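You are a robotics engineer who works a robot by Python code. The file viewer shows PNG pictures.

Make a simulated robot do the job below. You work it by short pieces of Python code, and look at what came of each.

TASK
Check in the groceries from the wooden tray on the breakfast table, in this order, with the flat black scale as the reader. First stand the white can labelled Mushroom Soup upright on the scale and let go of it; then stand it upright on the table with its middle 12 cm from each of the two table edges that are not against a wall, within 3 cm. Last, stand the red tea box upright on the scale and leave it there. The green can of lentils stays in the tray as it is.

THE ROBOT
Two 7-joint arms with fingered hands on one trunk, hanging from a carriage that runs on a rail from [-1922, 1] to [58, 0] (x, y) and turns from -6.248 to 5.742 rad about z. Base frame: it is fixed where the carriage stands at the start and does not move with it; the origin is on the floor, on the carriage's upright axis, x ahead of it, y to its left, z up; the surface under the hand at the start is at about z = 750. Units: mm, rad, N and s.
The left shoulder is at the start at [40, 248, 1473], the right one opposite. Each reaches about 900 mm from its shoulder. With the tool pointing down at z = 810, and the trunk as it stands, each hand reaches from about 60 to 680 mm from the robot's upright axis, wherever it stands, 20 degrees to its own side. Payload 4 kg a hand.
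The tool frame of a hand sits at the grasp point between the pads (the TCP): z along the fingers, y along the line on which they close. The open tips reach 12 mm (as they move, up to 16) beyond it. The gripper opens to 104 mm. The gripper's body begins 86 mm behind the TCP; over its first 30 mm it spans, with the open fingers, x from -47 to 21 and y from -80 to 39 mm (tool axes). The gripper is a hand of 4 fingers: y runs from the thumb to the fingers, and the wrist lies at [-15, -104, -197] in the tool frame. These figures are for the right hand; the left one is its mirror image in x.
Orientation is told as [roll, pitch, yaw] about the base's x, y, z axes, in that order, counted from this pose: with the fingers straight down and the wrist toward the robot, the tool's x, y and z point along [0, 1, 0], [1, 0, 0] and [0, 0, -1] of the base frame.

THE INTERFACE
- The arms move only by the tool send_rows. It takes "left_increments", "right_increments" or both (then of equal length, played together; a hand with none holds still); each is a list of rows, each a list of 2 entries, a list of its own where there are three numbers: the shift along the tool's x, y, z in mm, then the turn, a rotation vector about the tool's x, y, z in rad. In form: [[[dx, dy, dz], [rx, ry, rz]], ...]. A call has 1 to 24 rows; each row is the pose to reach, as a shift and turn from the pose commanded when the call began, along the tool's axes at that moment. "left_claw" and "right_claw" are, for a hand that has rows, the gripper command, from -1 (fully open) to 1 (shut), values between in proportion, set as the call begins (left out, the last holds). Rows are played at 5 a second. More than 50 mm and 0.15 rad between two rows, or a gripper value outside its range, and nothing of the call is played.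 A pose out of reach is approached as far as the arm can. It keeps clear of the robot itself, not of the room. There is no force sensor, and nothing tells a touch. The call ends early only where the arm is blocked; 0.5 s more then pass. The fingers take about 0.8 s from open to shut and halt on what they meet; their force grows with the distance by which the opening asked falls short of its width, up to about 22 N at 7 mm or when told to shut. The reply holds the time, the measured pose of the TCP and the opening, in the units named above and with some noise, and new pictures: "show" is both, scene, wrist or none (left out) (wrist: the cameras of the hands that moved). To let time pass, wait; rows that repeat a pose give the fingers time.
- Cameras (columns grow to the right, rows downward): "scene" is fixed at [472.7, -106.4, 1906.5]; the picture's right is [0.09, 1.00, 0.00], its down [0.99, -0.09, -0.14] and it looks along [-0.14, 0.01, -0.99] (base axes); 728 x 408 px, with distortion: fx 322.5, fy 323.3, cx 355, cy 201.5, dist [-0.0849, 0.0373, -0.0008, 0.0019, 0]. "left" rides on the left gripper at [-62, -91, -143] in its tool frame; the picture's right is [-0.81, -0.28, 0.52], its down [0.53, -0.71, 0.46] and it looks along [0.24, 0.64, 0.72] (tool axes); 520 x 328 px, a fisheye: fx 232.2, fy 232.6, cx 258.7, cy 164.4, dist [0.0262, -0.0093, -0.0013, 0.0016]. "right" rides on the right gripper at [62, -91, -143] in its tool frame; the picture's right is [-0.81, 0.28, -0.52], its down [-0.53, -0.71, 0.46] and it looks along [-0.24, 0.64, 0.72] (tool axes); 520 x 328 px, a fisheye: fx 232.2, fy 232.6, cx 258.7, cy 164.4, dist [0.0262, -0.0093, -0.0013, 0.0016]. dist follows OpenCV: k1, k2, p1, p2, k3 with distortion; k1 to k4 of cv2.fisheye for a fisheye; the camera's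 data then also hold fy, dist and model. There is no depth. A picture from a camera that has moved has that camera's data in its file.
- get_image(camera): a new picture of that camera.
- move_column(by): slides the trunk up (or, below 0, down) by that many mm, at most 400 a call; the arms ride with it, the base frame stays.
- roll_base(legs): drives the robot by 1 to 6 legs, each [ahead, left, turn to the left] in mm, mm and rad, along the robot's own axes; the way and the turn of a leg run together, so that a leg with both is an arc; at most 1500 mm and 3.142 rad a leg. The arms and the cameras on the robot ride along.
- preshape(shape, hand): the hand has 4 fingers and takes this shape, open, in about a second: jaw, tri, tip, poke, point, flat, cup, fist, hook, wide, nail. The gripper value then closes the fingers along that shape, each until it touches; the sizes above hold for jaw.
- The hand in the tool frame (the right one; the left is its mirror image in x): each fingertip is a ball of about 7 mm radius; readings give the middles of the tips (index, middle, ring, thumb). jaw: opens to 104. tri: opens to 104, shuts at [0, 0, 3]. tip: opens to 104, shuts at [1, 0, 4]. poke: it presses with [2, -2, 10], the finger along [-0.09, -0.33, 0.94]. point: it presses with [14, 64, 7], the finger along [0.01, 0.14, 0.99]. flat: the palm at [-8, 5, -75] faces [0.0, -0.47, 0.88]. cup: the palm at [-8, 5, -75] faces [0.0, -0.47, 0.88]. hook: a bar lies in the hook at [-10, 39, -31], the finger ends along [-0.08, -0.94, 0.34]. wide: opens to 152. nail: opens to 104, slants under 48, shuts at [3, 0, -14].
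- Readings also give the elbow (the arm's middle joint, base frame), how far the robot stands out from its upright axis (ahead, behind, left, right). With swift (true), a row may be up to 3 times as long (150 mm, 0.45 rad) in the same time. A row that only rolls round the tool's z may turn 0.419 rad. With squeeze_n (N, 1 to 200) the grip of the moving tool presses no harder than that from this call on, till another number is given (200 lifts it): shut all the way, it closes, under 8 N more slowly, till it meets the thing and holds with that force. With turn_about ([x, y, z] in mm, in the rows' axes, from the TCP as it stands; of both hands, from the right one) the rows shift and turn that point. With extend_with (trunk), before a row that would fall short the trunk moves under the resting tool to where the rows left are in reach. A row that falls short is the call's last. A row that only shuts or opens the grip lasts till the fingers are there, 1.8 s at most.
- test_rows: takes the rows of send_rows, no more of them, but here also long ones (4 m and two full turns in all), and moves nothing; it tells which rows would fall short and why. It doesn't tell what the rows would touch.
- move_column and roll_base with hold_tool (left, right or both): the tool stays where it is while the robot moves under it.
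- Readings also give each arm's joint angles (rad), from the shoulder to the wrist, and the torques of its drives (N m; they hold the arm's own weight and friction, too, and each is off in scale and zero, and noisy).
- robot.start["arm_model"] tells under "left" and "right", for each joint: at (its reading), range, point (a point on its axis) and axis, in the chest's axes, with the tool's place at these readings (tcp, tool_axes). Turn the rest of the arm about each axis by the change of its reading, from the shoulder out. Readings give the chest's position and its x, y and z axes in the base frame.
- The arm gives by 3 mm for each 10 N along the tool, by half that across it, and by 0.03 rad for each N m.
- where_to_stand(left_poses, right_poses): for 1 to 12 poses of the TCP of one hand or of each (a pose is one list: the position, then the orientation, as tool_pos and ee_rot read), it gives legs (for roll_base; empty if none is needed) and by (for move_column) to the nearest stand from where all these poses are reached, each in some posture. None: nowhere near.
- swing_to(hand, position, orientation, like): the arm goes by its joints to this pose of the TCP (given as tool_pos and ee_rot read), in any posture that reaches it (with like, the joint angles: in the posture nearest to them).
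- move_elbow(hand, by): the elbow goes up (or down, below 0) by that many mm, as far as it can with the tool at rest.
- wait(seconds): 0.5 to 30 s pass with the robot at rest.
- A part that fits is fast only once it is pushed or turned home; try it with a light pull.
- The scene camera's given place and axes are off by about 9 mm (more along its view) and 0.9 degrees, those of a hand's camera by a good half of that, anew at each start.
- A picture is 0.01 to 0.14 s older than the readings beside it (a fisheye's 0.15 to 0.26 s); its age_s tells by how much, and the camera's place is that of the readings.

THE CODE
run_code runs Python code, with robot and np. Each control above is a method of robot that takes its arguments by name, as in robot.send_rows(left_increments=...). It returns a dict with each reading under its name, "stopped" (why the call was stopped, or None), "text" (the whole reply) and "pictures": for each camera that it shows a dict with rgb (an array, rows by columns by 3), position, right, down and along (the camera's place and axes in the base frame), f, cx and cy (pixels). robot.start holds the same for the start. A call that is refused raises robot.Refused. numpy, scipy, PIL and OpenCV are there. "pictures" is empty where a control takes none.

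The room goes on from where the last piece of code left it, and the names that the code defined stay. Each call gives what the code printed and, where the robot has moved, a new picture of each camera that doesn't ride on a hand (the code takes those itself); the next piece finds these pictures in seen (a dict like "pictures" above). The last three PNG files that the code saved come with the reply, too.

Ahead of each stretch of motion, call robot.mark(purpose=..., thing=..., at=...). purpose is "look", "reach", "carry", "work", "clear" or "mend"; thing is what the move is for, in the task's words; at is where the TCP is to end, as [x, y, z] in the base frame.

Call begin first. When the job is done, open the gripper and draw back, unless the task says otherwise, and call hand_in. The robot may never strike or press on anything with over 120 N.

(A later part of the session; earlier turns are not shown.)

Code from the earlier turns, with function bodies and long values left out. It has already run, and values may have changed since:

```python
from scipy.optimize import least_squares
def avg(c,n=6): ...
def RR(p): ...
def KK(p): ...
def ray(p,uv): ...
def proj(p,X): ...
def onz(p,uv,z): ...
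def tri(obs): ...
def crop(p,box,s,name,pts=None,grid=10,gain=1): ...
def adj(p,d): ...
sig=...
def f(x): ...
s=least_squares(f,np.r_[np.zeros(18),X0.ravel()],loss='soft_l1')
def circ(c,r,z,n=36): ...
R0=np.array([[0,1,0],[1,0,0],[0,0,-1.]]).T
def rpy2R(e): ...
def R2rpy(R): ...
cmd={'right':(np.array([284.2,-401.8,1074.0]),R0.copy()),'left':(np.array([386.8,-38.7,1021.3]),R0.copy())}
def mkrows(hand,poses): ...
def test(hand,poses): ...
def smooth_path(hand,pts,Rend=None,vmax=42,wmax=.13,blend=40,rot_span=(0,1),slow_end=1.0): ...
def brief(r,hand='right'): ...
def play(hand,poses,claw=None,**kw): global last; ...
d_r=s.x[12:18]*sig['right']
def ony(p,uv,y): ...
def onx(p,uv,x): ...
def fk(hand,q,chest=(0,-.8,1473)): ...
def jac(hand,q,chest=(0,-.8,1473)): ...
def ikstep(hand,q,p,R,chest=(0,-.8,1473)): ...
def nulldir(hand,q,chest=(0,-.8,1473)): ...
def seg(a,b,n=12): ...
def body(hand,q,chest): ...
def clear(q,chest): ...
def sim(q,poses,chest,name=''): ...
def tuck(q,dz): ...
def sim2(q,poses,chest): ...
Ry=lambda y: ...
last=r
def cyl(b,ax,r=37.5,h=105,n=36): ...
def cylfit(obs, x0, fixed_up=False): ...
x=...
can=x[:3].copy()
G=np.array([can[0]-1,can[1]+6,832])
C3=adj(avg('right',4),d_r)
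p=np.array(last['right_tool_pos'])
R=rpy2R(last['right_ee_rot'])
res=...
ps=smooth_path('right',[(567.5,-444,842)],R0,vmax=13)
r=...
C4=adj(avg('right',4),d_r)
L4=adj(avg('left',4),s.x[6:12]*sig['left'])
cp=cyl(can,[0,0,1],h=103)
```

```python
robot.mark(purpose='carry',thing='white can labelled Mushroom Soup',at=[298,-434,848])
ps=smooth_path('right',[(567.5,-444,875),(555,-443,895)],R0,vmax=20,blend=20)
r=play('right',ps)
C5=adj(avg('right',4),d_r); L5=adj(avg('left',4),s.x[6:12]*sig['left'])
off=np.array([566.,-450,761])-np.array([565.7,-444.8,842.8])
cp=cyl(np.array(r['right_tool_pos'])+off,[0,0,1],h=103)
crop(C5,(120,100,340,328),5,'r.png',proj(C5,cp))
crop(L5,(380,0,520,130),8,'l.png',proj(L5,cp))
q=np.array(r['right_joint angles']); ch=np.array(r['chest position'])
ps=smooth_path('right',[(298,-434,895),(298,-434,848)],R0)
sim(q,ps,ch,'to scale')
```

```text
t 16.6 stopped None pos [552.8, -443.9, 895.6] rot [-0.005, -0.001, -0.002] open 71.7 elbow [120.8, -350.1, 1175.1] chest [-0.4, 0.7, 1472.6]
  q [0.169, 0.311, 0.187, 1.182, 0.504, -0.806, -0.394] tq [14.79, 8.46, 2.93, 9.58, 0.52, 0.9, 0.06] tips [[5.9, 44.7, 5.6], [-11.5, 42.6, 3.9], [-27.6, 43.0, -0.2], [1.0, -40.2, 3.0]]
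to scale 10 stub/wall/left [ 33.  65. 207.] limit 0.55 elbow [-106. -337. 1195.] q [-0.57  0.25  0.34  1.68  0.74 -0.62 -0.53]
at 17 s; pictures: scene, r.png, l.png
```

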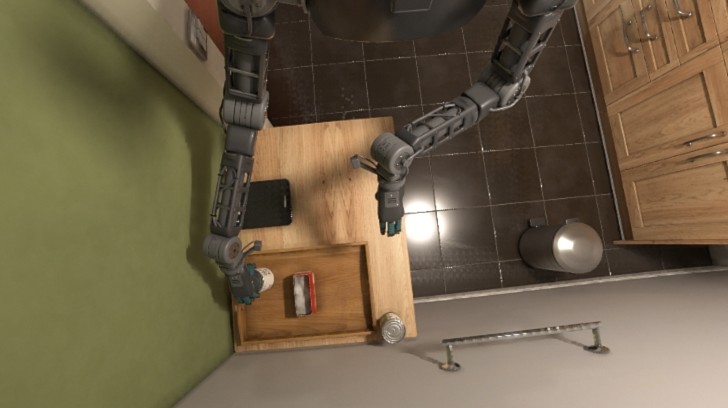

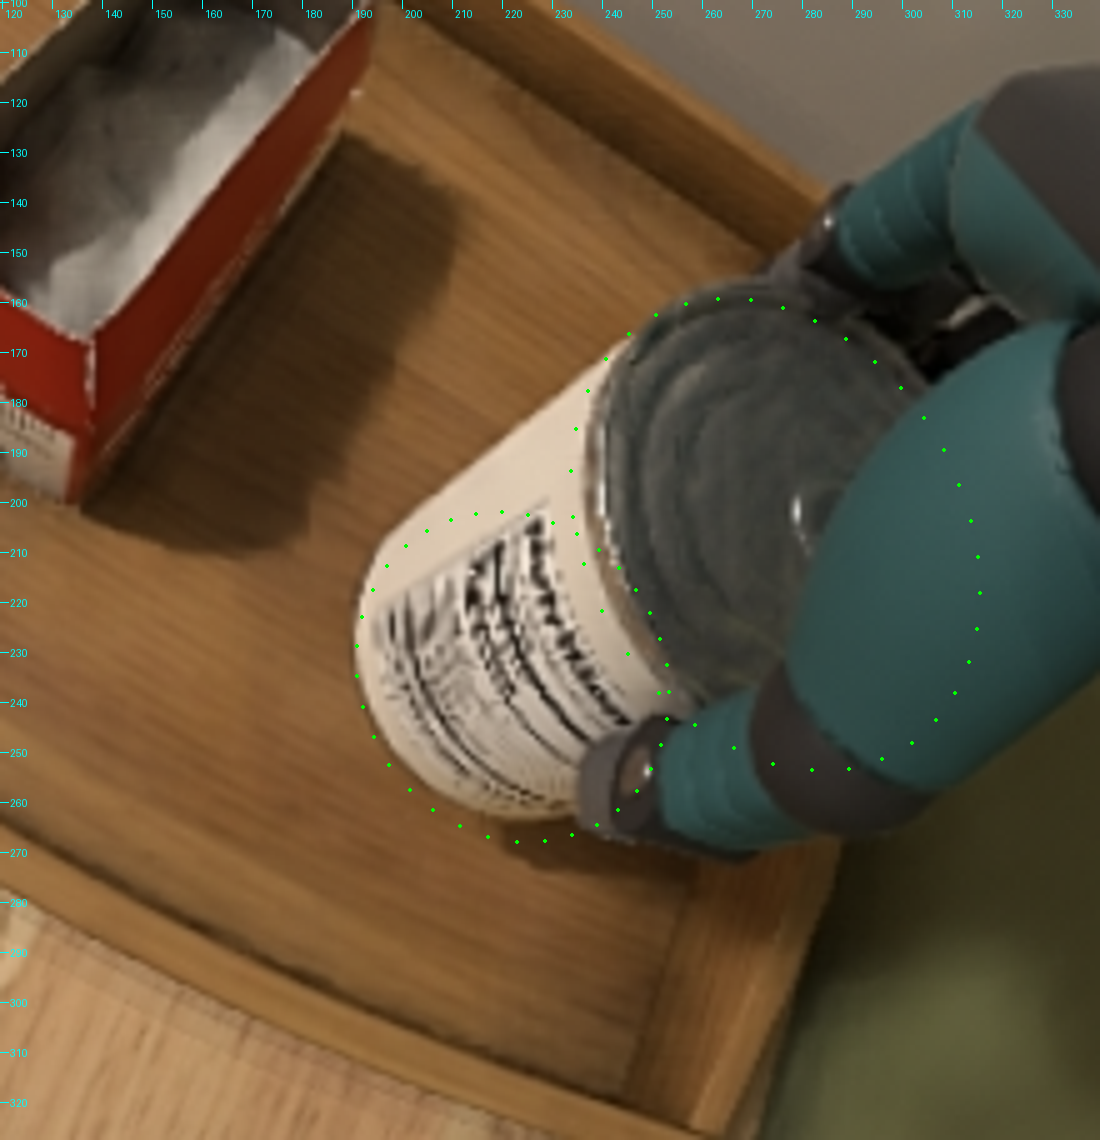

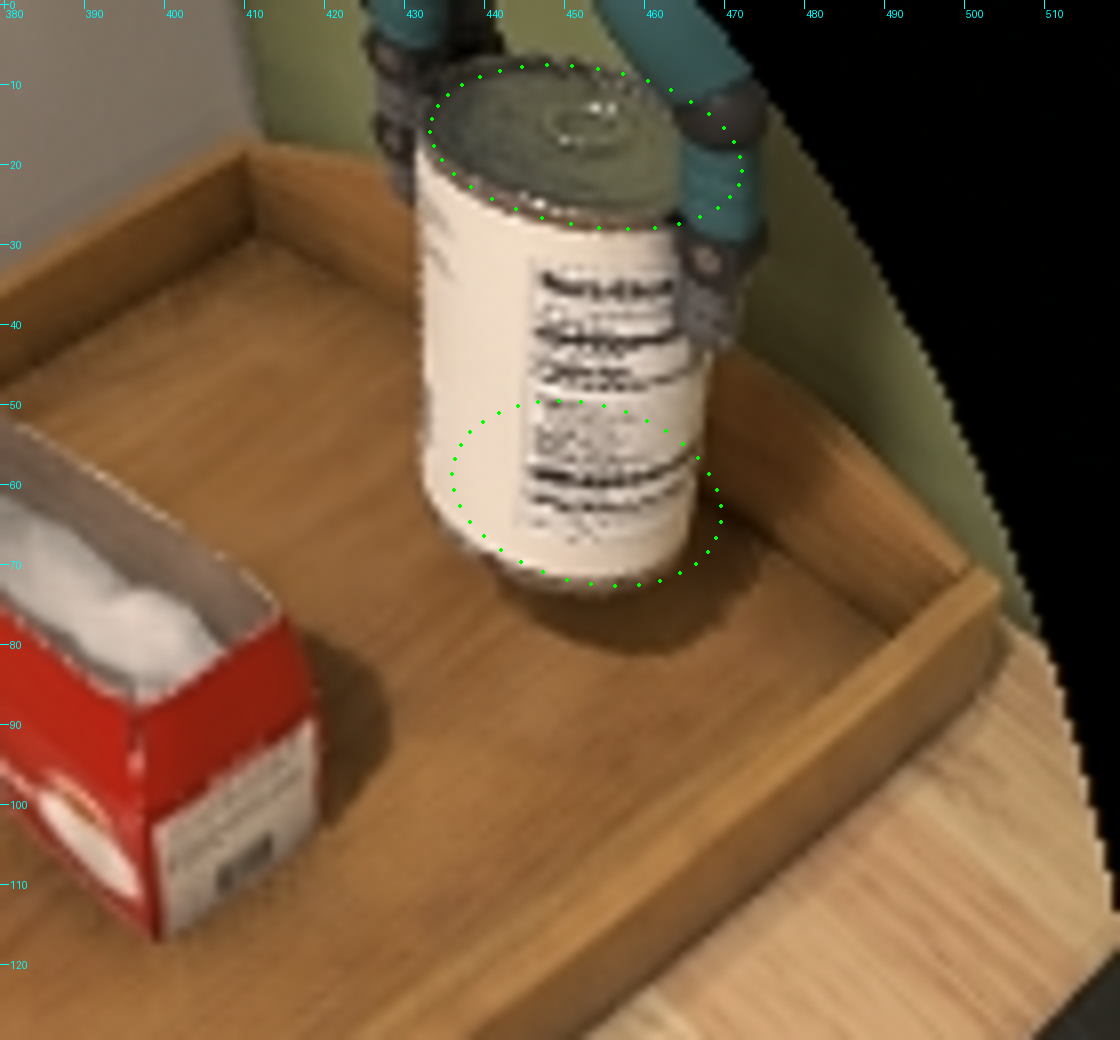

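```python
for yw in [0,-.2,-.35]:
    ps=smooth_path('right',[(298,-426,895),(298,-426,850)],Ry(yw),rot_span=(0,.7)); sim(q,ps,ch,'yaw %.2f'%yw)
def cylfit2(obs,x0,h=103,fixed_up=False):
    def f(x):
        pts=cyl(x[:3],[0,0,1] if fixed_up else [x[3],x[4],1],h=h,n=720); r=[]
        for p,w,uvs in obs:
            c=proj(p,pts[720:] if w=='top' else pts[:720])
            for uv in uvs:
                i=np.argmin(np.linalg.norm(c-np.array(uv),axis=1)); t=c[(i+1)%720]-c[i-1]; t/=np.linalg.norm(t)
                r.append(t[0]*(uv[1]-c[i,1])-t[1]*(uv[0]-c[i,0]))
        return r
    o=least_squares(f,x0,x_scale=[1,1,1,.01,.01]); return o.x,np.round(o.fun,1)
pT=np.array(last['right_tool_pos'])
x,res=cylfit2([(L5,'top',[(431.3,15),(445,26),(457,28.3),(449,6.2)]),(L5,'bot',[(452,73.6),(435,65),(464,69)]),
 (C5,'top',[(265,156.5),(236.3,191),(243,219),(252,238),(245,168)]),(C5,'bot',[(190,228),(200,250),(226,263.3),(195,209)])],np.r_[pT+off,0,0])
print('held',(x[:3]-pT).round(1),x[3:].round(3),res)
x0,res=cylfit2([(L4,'top',[(429.5,36),(451,48.7),(445,26.2)]),(L4,'bot',[(448,86.9),(432.5,79),(460,82)]),
 (C4,'top',[(268,157.5),(235,194),(242,222),(252,240),(245,168)]),(C4,'bot',[(191.3,230),(202,255),(226,268)])],np.r_[566,-450,761,0,0])
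print('standing',(x0[:3]-[565.7,-444.8,842.8]).round(1),x0[3:].round(3),res)
```

```text
yaw 0.00 10 stub/wall/left [ 38.  66. 207.] limit 0.55 elbow [-108. -333. 1195.] q [-0.58  0.24  0.33  1.7   0.72 -0.62 -0.51]
yaw -0.20 10 stub/wall/left [ 56.  67. 206.] limit 0.52 elbow [-108. -298. 1186.] q [-0.56  0.12  0.37  1.74  0.47 -0.62 -0.26]
yaw -0.35 10 stub/wall/left [ 64.  68. 206.] limit 0.42 elbow [-103. -269. 1180.] q [-0.54  0.03  0.4   1.76  0.29 -0.63 -0.09]
held [  5.9  -1.9 -82.6] [-0.031 -0.042] [ 1.3  0.6  0.5  1.4  1.4  1.1 -0.3  0.8 -0.2 -1.4  1.7 -0.5  0.3 -0.8
  1.2  0.1]
standing [  1.1  -4.9 -78.8] [-0.022 -0.005] [ 1.9  0.4  0.4  0.2  1.4 -1.6  0.4 -0.1 -0.8  1.2 -0.5  0.2 -0.5  1.5]
at 17 s; pictures: none, as the robot has not moved
```

```python
ps=smooth_path('right',[(296,-428,897),(296,-428,850)],Ry(-.2),rot_span=(0,.7),vmax=36,slow_end=1.7,blend=35)
print(len(ps),[p.round().tolist() for p,_ in ps[-4:]])
robot.mark(purpose='carry',thing='white can labelled Mushroom Soup',at=[296,-428,850])
r=play('right',ps)
C6=adj(avg('right',4),d_r); S6=adj(avg('scene',4),s.x[0:6]*sig['scene'])
pT=np.array(r['right_tool_pos'])
cp=cyl(np.array([pT[0]+4,pT[1]-4,766]),[0,0,1],h=103)
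crop(C6,(60,60,340,328),4,'r.png',proj(C6,cp),gain=1.4)
crop(S6,(190,130,320,260),8,'s.png',proj(S6,cp),gain=1.4)
```

```text
12 [[300.0, -428.0, 883.0], [296.0, -428.0, 866.0], [296.0, -428.0, 855.0], [296.0, -428.0, 850.0]]
t 19.3 stopped None pos [295.7, -427.1, 853.1] rot [0.006, -0.006, -0.195] open 70.3 elbow [-115.8, -328.2, 1197.0] chest [0.0, 0.6, 1472.9]
  q [-0.611, 0.225, 0.295, 1.745, 0.456, -0.565, -0.117] tq [-1.77, 4.95, 3.99, 4.33, -0.53, 0.32, -0.06] tips [[6.8, 45.5, 6.2], [-11.5, 42.6, 3.9], [-27.6, 43.0, -0.2], [0.9, -39.0, 2.6]]
at 19 s; pictures: scene, r.png, s.png
```

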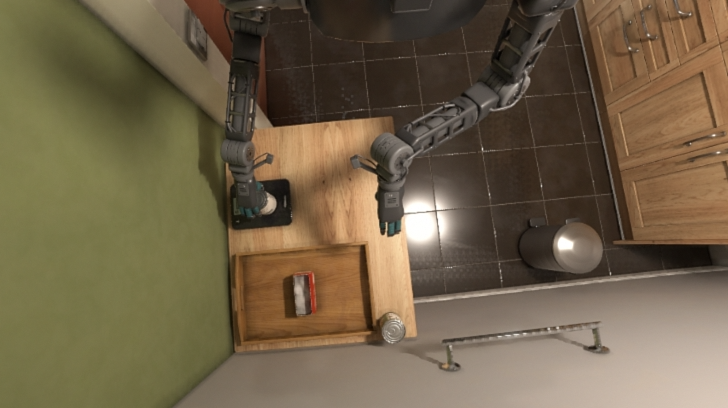

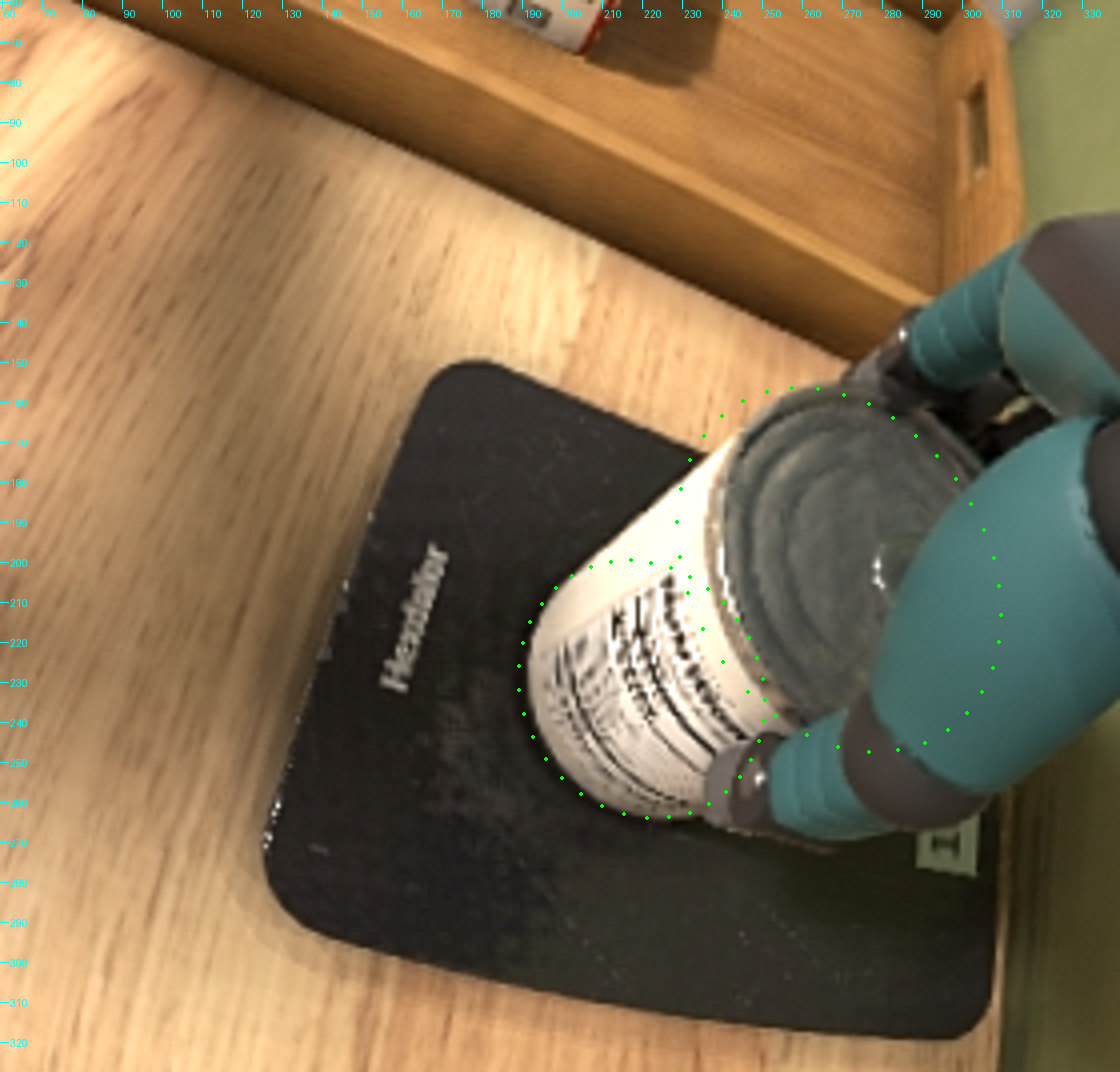

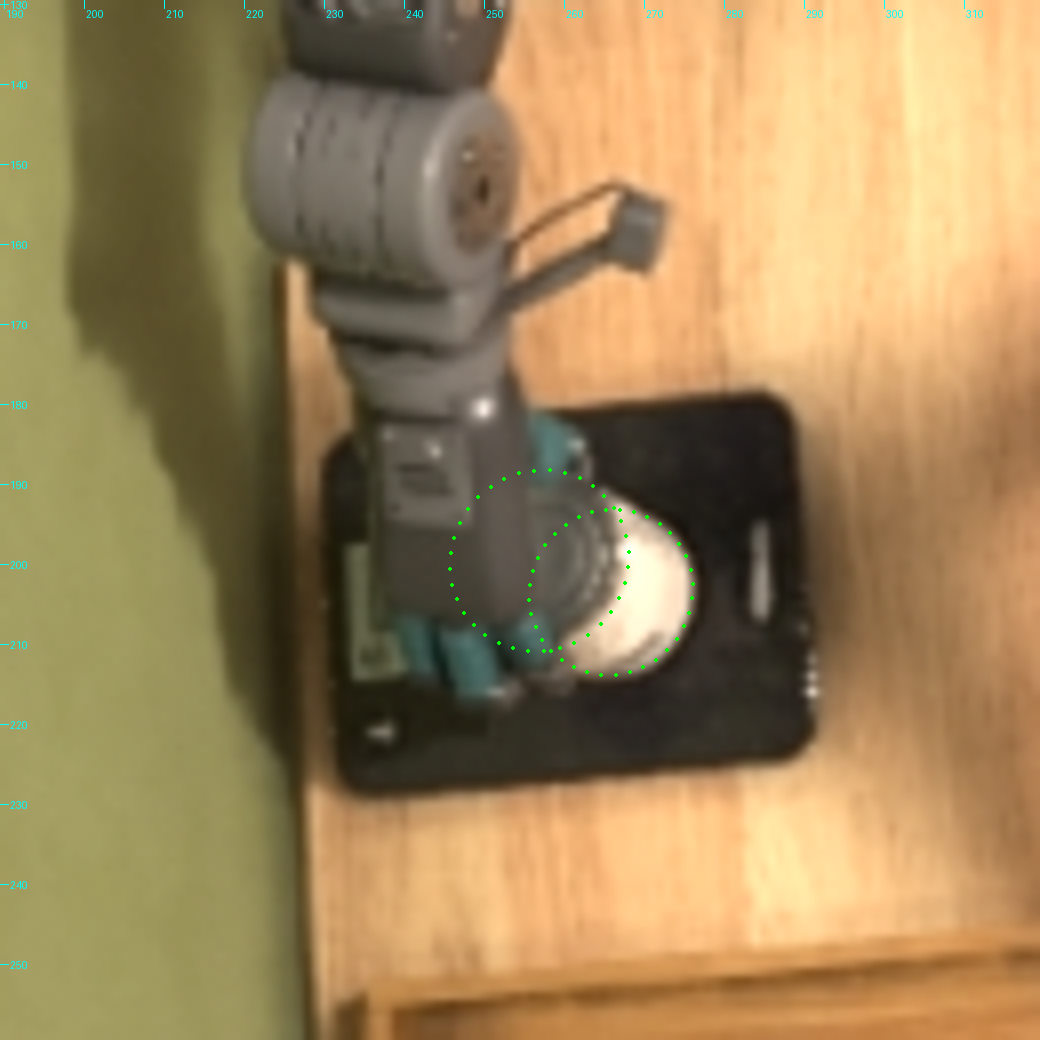

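```python
robot.mark(purpose='clear',thing='white can labelled Mushroom Soup',at=[296,-428,851])
r=play('right',[(np.array([297.5,-428.5,852]),Ry(-.2))]*2,claw=-1)
r=robot.wait(seconds=2); last=r; brief(r)
C7=adj(avg('right',4),d_r); S7=adj(avg('scene',6),s.x[0:6]*sig['scene']); L7=adj(avg('left',4),s.x[6:12]*sig['left'])
cp=cyl(np.array([299,-433,768]),[0,0,1],h=103)
crop(C7,(120,100,340,328),5,'r.png',proj(C7,cp),gain=1.3)
crop(S7,(215,165,300,240),12,'s.png',proj(S7,cp),gain=1.4)
```

```text
t 20.2 stopped None pos [298.2, -427.7, 850.6] rot [0.004, -0.008, -0.193] open 95.5 elbow [-115.2, -334.7, 1198.4] chest [0.0, 0.6, 1472.6]
  q [-0.607, 0.229, 0.293, 1.735, 0.459, -0.557, -0.12] tq [-2.52, 5.08, 3.02, 5.51, 0.02, 0.24, -0.03] tips [[6.0, 53.7, 4.5], [-10.7, 55.9, 4.2], [-28.1, 55.5, -0.1], [0.3, -57.9, 1.7]]
t 22.2 stopped None pos [296.2, -429.6, 849.3] rot [0.006, -0.006, -0.193] open 94.9 elbow [-115.2, -334.7, 1198.4] chest [-0.2, 0.6, 1472.6]
  q [-0.609, 0.229, 0.293, 1.733, 0.461, -0.555, -0.122] tq [-0.67, 4.89, 3.38, 7.09, 0.06, 0.62, 0.04] tips [[5.7, 58.5, 3.6], [-10.8, 59.3, 4.0], [-27.7, 59.7, 0.0], [-0.1, -60.6, 0.8]]
at 24 s; pictures: scene, r.png, s.png
```

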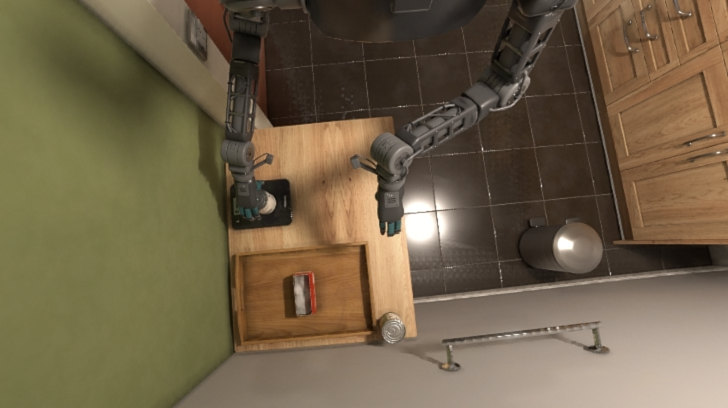

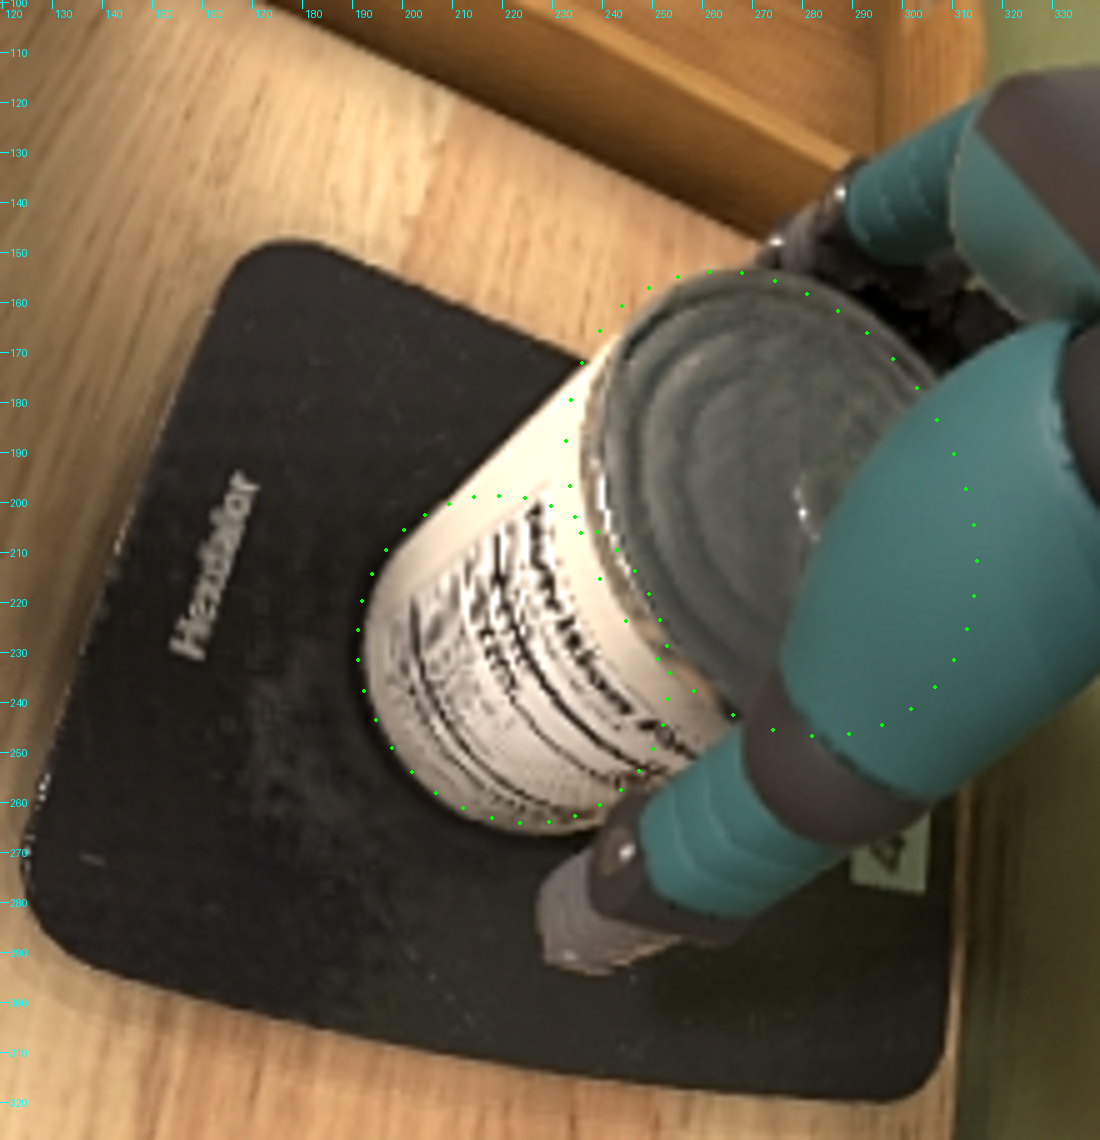

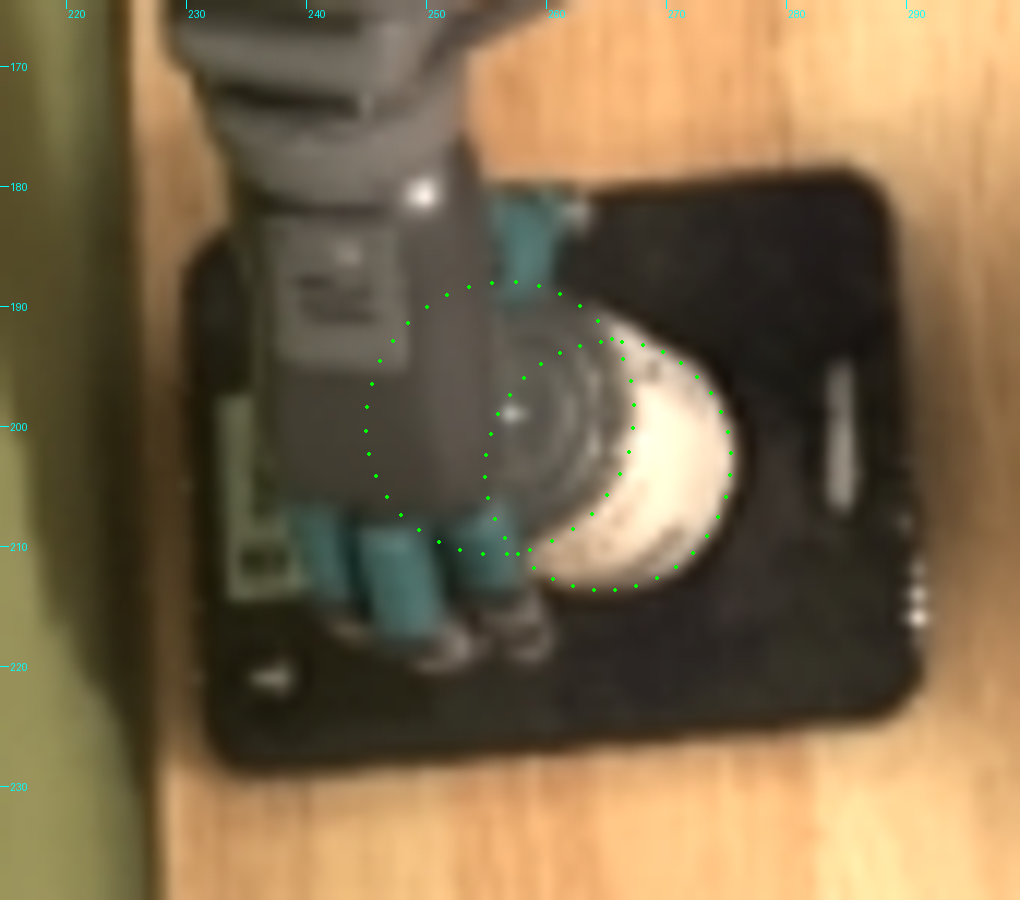

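```python
robot.mark(purpose='clear',thing='white can labelled Mushroom Soup',at=[299,-428,893])
ps=smooth_path('right',[(299,-428,895)],Ry(-.2),vmax=22)
r=play('right',ps)
r=robot.wait(seconds=1); last=r
C8=adj(avg('right',4),d_r); S8=adj(avg('scene',6),s.x[0:6]*sig['scene'])
crop(C8,(120,120,340,328),5,'r.png',proj(C8,cp),gain=1.3)
crop(S8,(215,165,300,240),12,'s.png',proj(S8,cp),gain=1.4)
q=np.array(r['right_joint angles']); ch=np.array(r['chest position'])
sv=cmd['right']
for yt,span in [(.6,(.3,1)),(.8,(.3,1)),(1.0,(.35,1))]:
    cmd['right']=(np.array([299,-428,850.]),Ry(-.2))
    q1=ikstep('right',q,cmd['right'][0],Ry(-.2),ch)
    ps=smooth_path('right',[(299,-428,880),(128,-62,865),(128,-62,832)],Ry(yt),rot_span=span); sim(q1,ps,ch,'yaw %.1f'%yt)
cmd['right']=sv
```

```text
t 24.7 stopped None pos [298.2, -428.9, 893.4] rot [0.004, -0.006, -0.195] open 94.9 elbow [-128.3, -332.1, 1207.3] chest [-0.2, 0.6, 1472.6]
  q [-0.656, 0.229, 0.335, 1.883, 0.447, -0.66, -0.082] tq [-1.24, 4.81, 3.37, 7.08, 0.14, 0.7, 0.02] tips [[5.7, 58.5, 3.6], [-10.8, 59.3, 4.0], [-27.7, 59.7, 0.0], [-0.1, -60.6, 0.8]]
yaw 0.6 13 stub/wall/left [ 48.  99. 118.] limit 0.16 elbow [-197. -256. 1249.] q [-0.9   0.06 -0.35  1.84  0.01 -0.36 -0.41]
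yaw 0.8 14 stub/wall/left [ 48.  98. 117.] limit 0.2 elbow [-173. -309. 1233.] q [-0.81  0.23 -0.45  1.85  0.13 -0.43 -0.49]
yaw 1.0 17 stub/wall/left [ 32.  98. 116.] limit 0.22 elbow [-137. -355. 1221.] q [-0.7   0.39 -0.56  1.86  0.26 -0.49 -0.56]
at 27 s; pictures: scene, r.png, s.png
```

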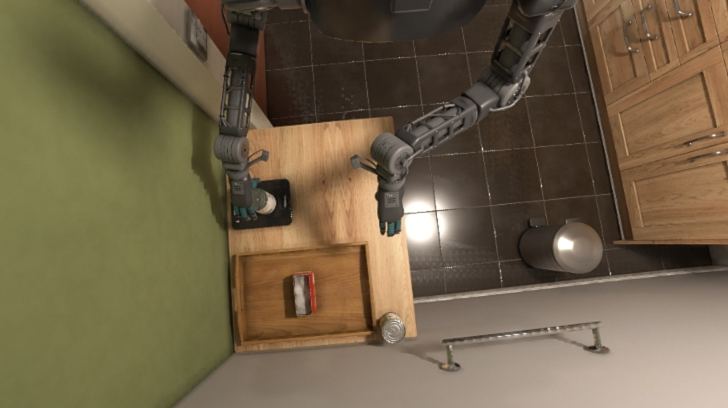

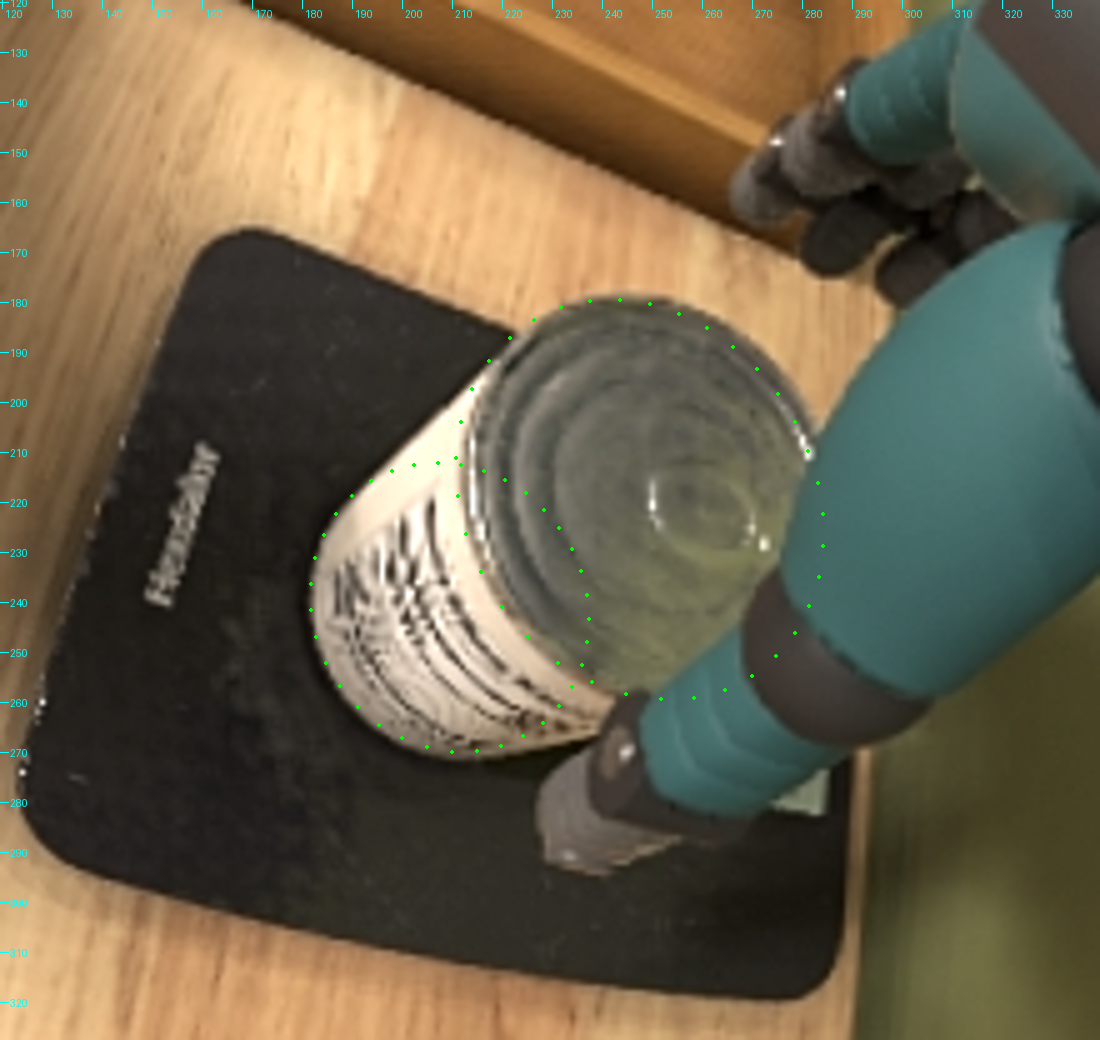

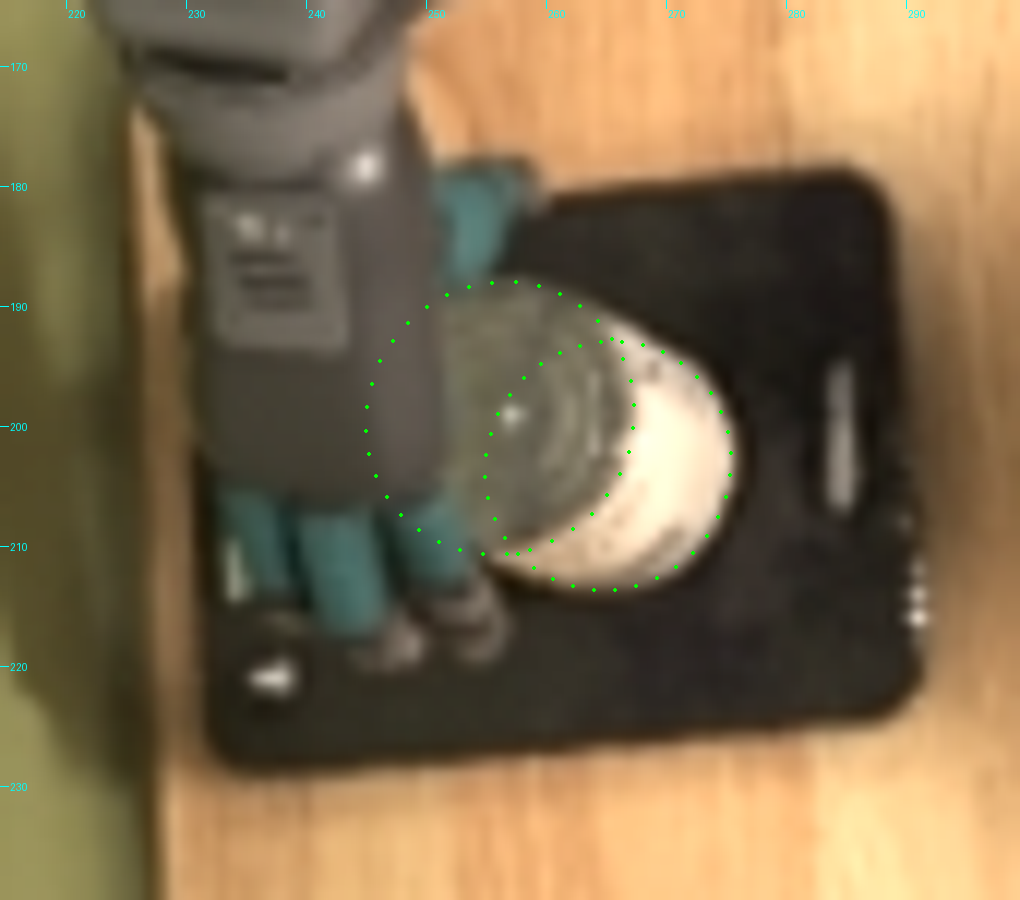

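```python
robot.mark(purpose='reach',thing='white can labelled Mushroom Soup',at=[299,-429,849])
ps=smooth_path('right',[(299.5,-428.5,850)],Ry(-.2),vmax=16)
r=play('right',ps)
if r['stopped'] is None:
    r=play('right',[ps[-1]]*2,claw=1)
C9=adj(avg('right',4),d_r)
crop(C9,(120,120,340,328),5,'r.png',proj(C9,cp),gain=1.2)
```

```text
t 28.1 stopped None pos [299.5, -428.2, 847.6] rot [0.006, -0.008, -0.193] open 94.9 elbow [-110.3, -327.7, 1194.7] chest [-0.2, 0.6, 1472.6]
  q [-0.597, 0.234, 0.286, 1.721, 0.457, -0.552, -0.113] tq [-0.16, 5.21, 3.34, 7.12, -0.02, 0.62, 0.03] tips [[5.7, 58.5, 3.6], [-10.8, 59.3, 4.0], [-27.7, 59.7, 0.0], [-0.1, -60.6, 0.8]]
t 29.9 stopped None pos [298.8, -427.7, 848.1] rot [0.006, -0.006, -0.193] open 69.2 elbow [-111.7, -332.1, 1199.5] chest [-0.3, 0.6, 1472.6]
  q [-0.599, 0.234, 0.286, 1.723, 0.456, -0.553, -0.113] tq [-0.43, 4.65, 3.63, 7.32, -0.01, 0.77, 0.04] tips [[6.2, 41.2, 4.6], [-10.3, 41.3, 3.4], [-27.3, 36.3, -0.1], [0.1, -41.9, 2.5]]
at 30 s; pictures: scene, r.png
```

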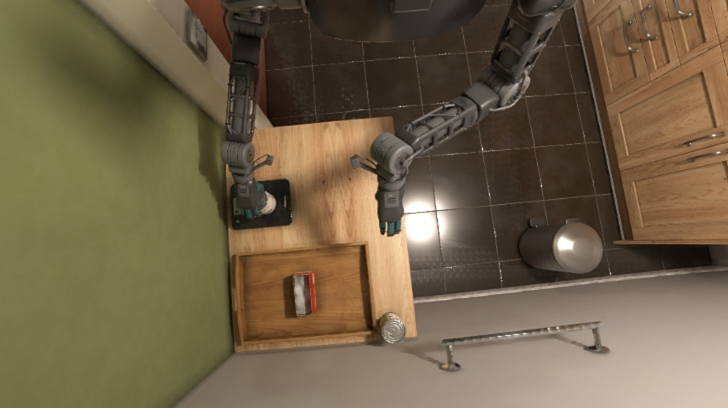

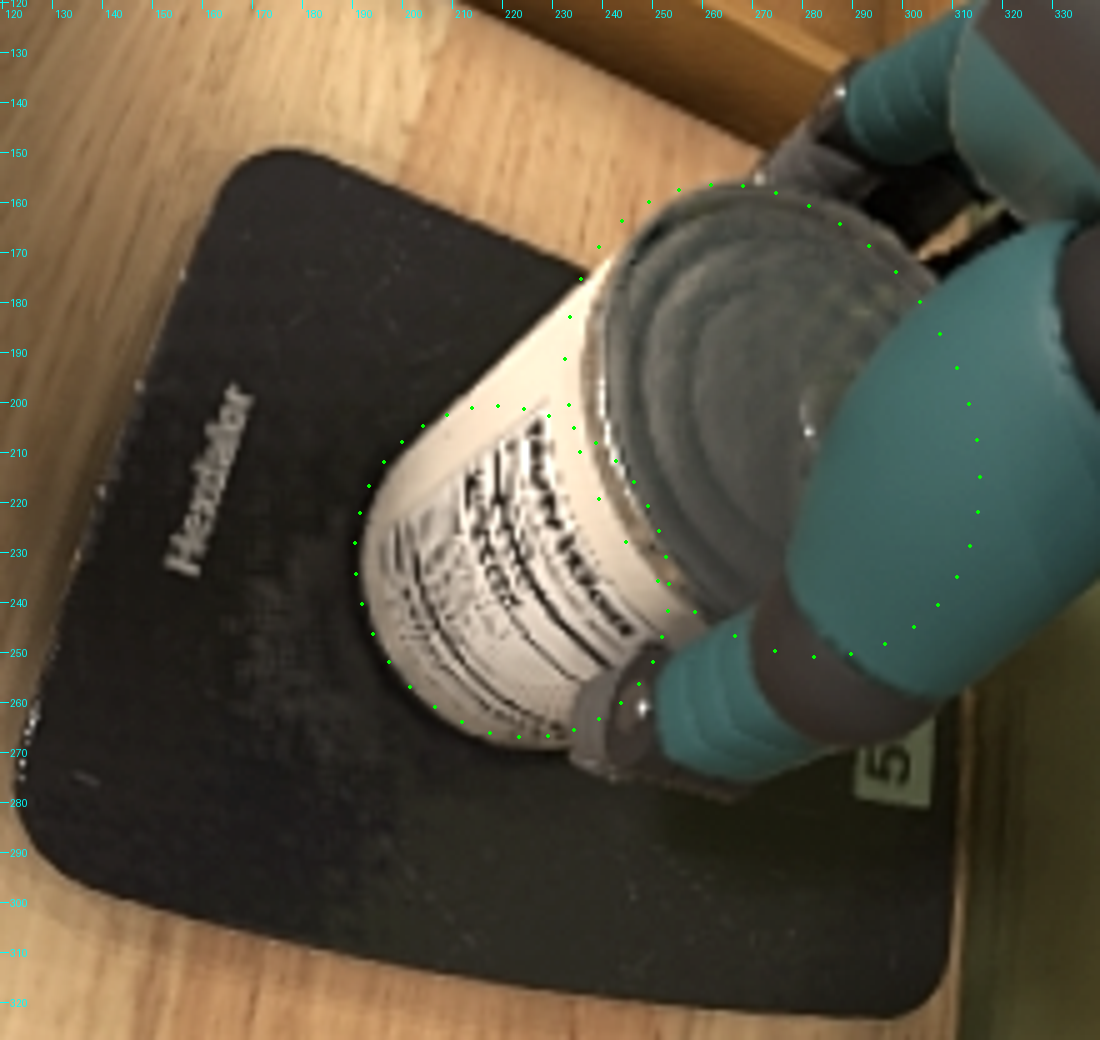

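```python
ps=smooth_path('right',[(299,-428,888),(125.5,-58,872),(125.5,-58,835)],Ry(.55),rot_span=(.25,.92),vmax=38,slow_end=1.7,blend=30)
print(len(ps),[p.round().tolist() for p,_ in ps]); 
t=robot.test_rows(right_increments=mkrows('right',ps))['text']; print(t)
sim(np.array(last['right_joint angles']),ps,np.array(last['chest position']),'table')
if t.startswith('every row'):
    robot.mark(purpose='carry',thing='white can labelled Mushroom Soup',at=[126,-58,834])
    r=play('right',ps)
    C10=adj(avg('right',4),d_r); S10=adj(avg('scene',6),s.x[0:6]*sig['scene'])
    cp=cyl(np.array([128,-62,750]),[0,0,1],h=103)
    edges=np.r_[seg(np.array([8,58,750.]),np.array([400,58,750.]),30),seg(np.array([8,58,750.]),np.array([8,-300,750.]),30)]
    crop(C10,(0,0,520,328),2,'r.png',proj(C10,np.r_[cp,edges]),grid=20)
    crop(S10,(300,70,430,200),8,'s.png',proj(S10,np.r_[cp,edges]))
```

```text
16 [[299.0, -428.0, 862.0], [294.0, -418.0, 884.0], [279.0, -385.0, 886.0], [263.0, -352.0, 885.0], [248.0, -319.0, 883.0], [232.0, -286.0, 882.0], [217.0, -253.0, 880.0], [201.0, -220.0, 879.0], [186.0, -187.0, 878.0], [171.0, -154.0, 876.0], [155.0, -121.0, 875.0], [141.0, -91.0, 873.0], [130.0, -67.0, 868.0], [126.0, -58.0, 852.0], [126.0, -58.0, 840.0], [126.0, -58.0, 835.0]]
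every row is in reach
right fingertips at the last pose, as now bent (base frame): [[156.0, -32.0, 829.0], [165.0, -46.0, 829.0], [169.0, -63.0, 833.0], [88.0, -80.0, 830.0]]
table 16 stub/wall/left [ 47.  98. 114.] limit 0.15 elbow [-204. -237. 1256.] q [-0.93 -0.   -0.33  1.85 -0.03 -0.34 -0.41]
t 33.7 stopped None pos [123.3, -59.0, 832.0] rot [-0.003, -0.005, 0.554] open 67.2 elbow [-181.4, -305.2, 1240.1] chest [-0.3, 0.7, 1472.9]
  q [-0.84, 0.22, -0.508, 1.836, -0.449, -0.375, 0.232] tq [-5.92, -1.44, -2.52, 8.6, 0.0, 1.02, 0.04] tips [[6.9, 41.5, 3.8], [-12.2, 40.9, 4.0], [-27.4, 34.5, 0.1], [0.1, -41.9, 2.5]]
at 34 s; pictures: scene, r.png, s.png
```

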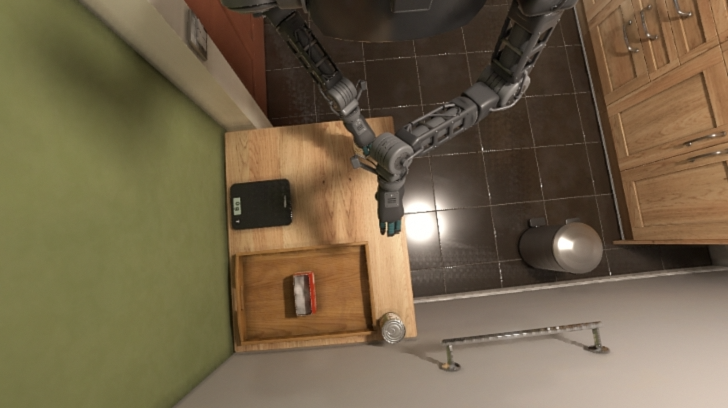

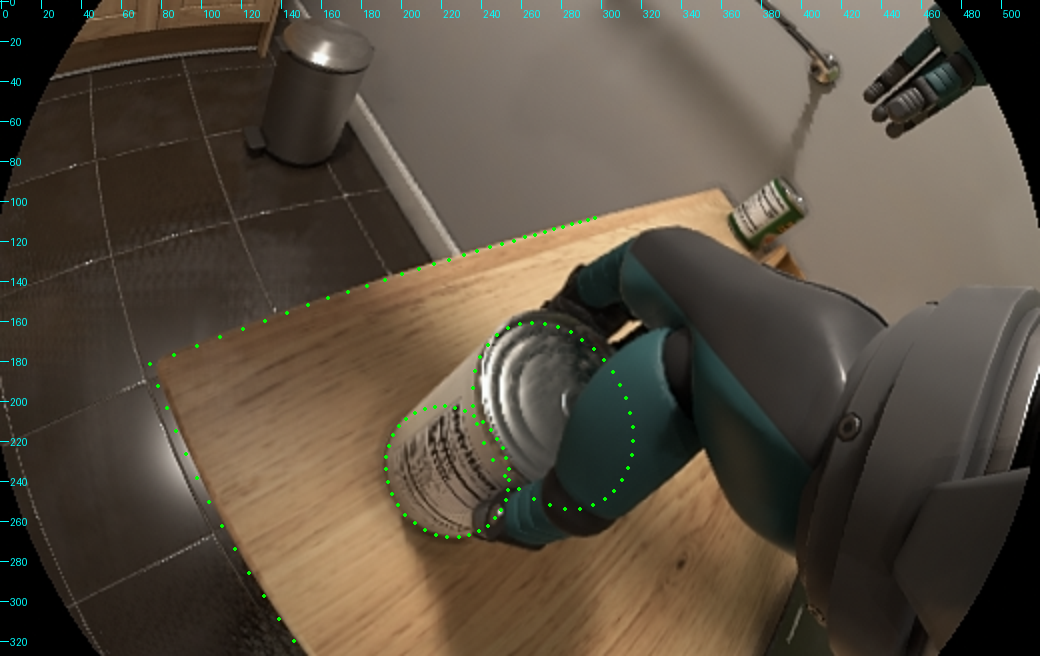

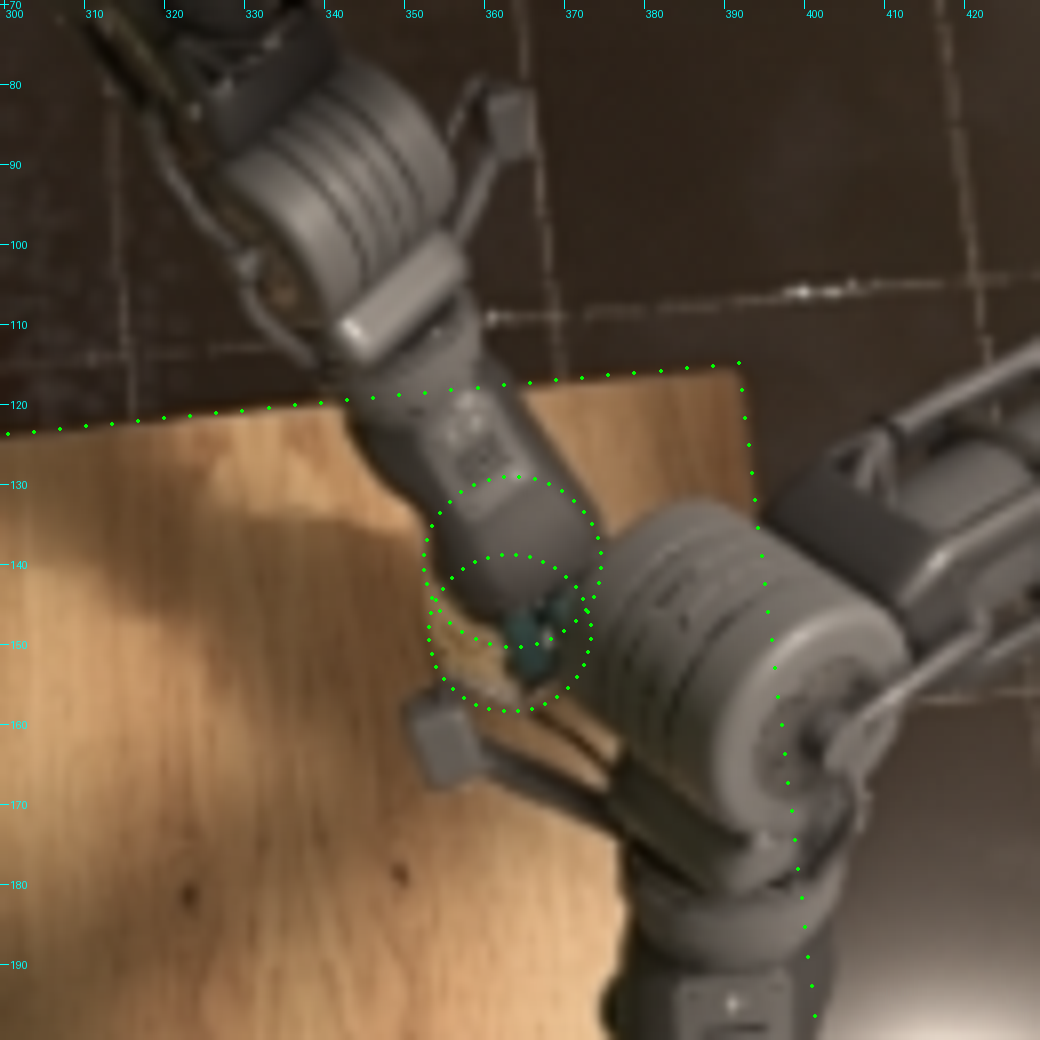

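```python
r=play('right',[(np.array([127.5,-57.5,833.]),Ry(.55)),(np.array([128,-57.5,831.5]),Ry(.55))])
tq=r['right_joint torques']
crop(S10,(220,170,300,240),12,'s.png',gain=1.3)
if tq[5]<0.85:
    robot.mark(purpose='clear',thing='white can labelled Mushroom Soup',at=[128,-58,900])
    r=play('right',[cmd['right']]*2,claw=-1)
C11=adj(avg('right',4),d_r)
crop(C11,(60,100,340,328),4,'r.png',proj(C11,np.r_[cp,edges]),gain=1.3)
```

```text
t 34.4 stopped None pos [124.1, -56.9, 830.9] rot [-0.003, -0.007, 0.554] open 67.2 elbow [-178.0, -302.0, 1238.5] chest [-0.3, 0.5, 1473.0]
  q [-0.829, 0.216, -0.508, 1.826, -0.445, -0.374, 0.232] tq [-4.41, -1.27, -2.19, 7.14, 0.01, 0.79, 0.05] tips [[5.8, 40.4, 4.1], [-12.2, 40.9, 4.0], [-27.4, 34.5, 0.1], [0.1, -41.9, 2.5]]
t 35.8 stopped None pos [124.5, -58.0, 829.5] rot [-0.003, -0.005, 0.554] open 98.9 elbow [-177.8, -303.2, 1237.1] chest [-0.2, 0.6, 1472.9]
  q [-0.827, 0.215, -0.508, 1.822, -0.445, -0.374, 0.23] tq [-5.82, -0.71, -1.91, 6.64, -0.04, 0.62, 0.04] tips [[7.3, 59.3, 3.2], [-11.8, 59.1, 2.7], [-28.2, 59.4, 0.5], [-0.1, -59.6, 2.4]]
at 36 s; pictures: scene, s.png, r.png
```

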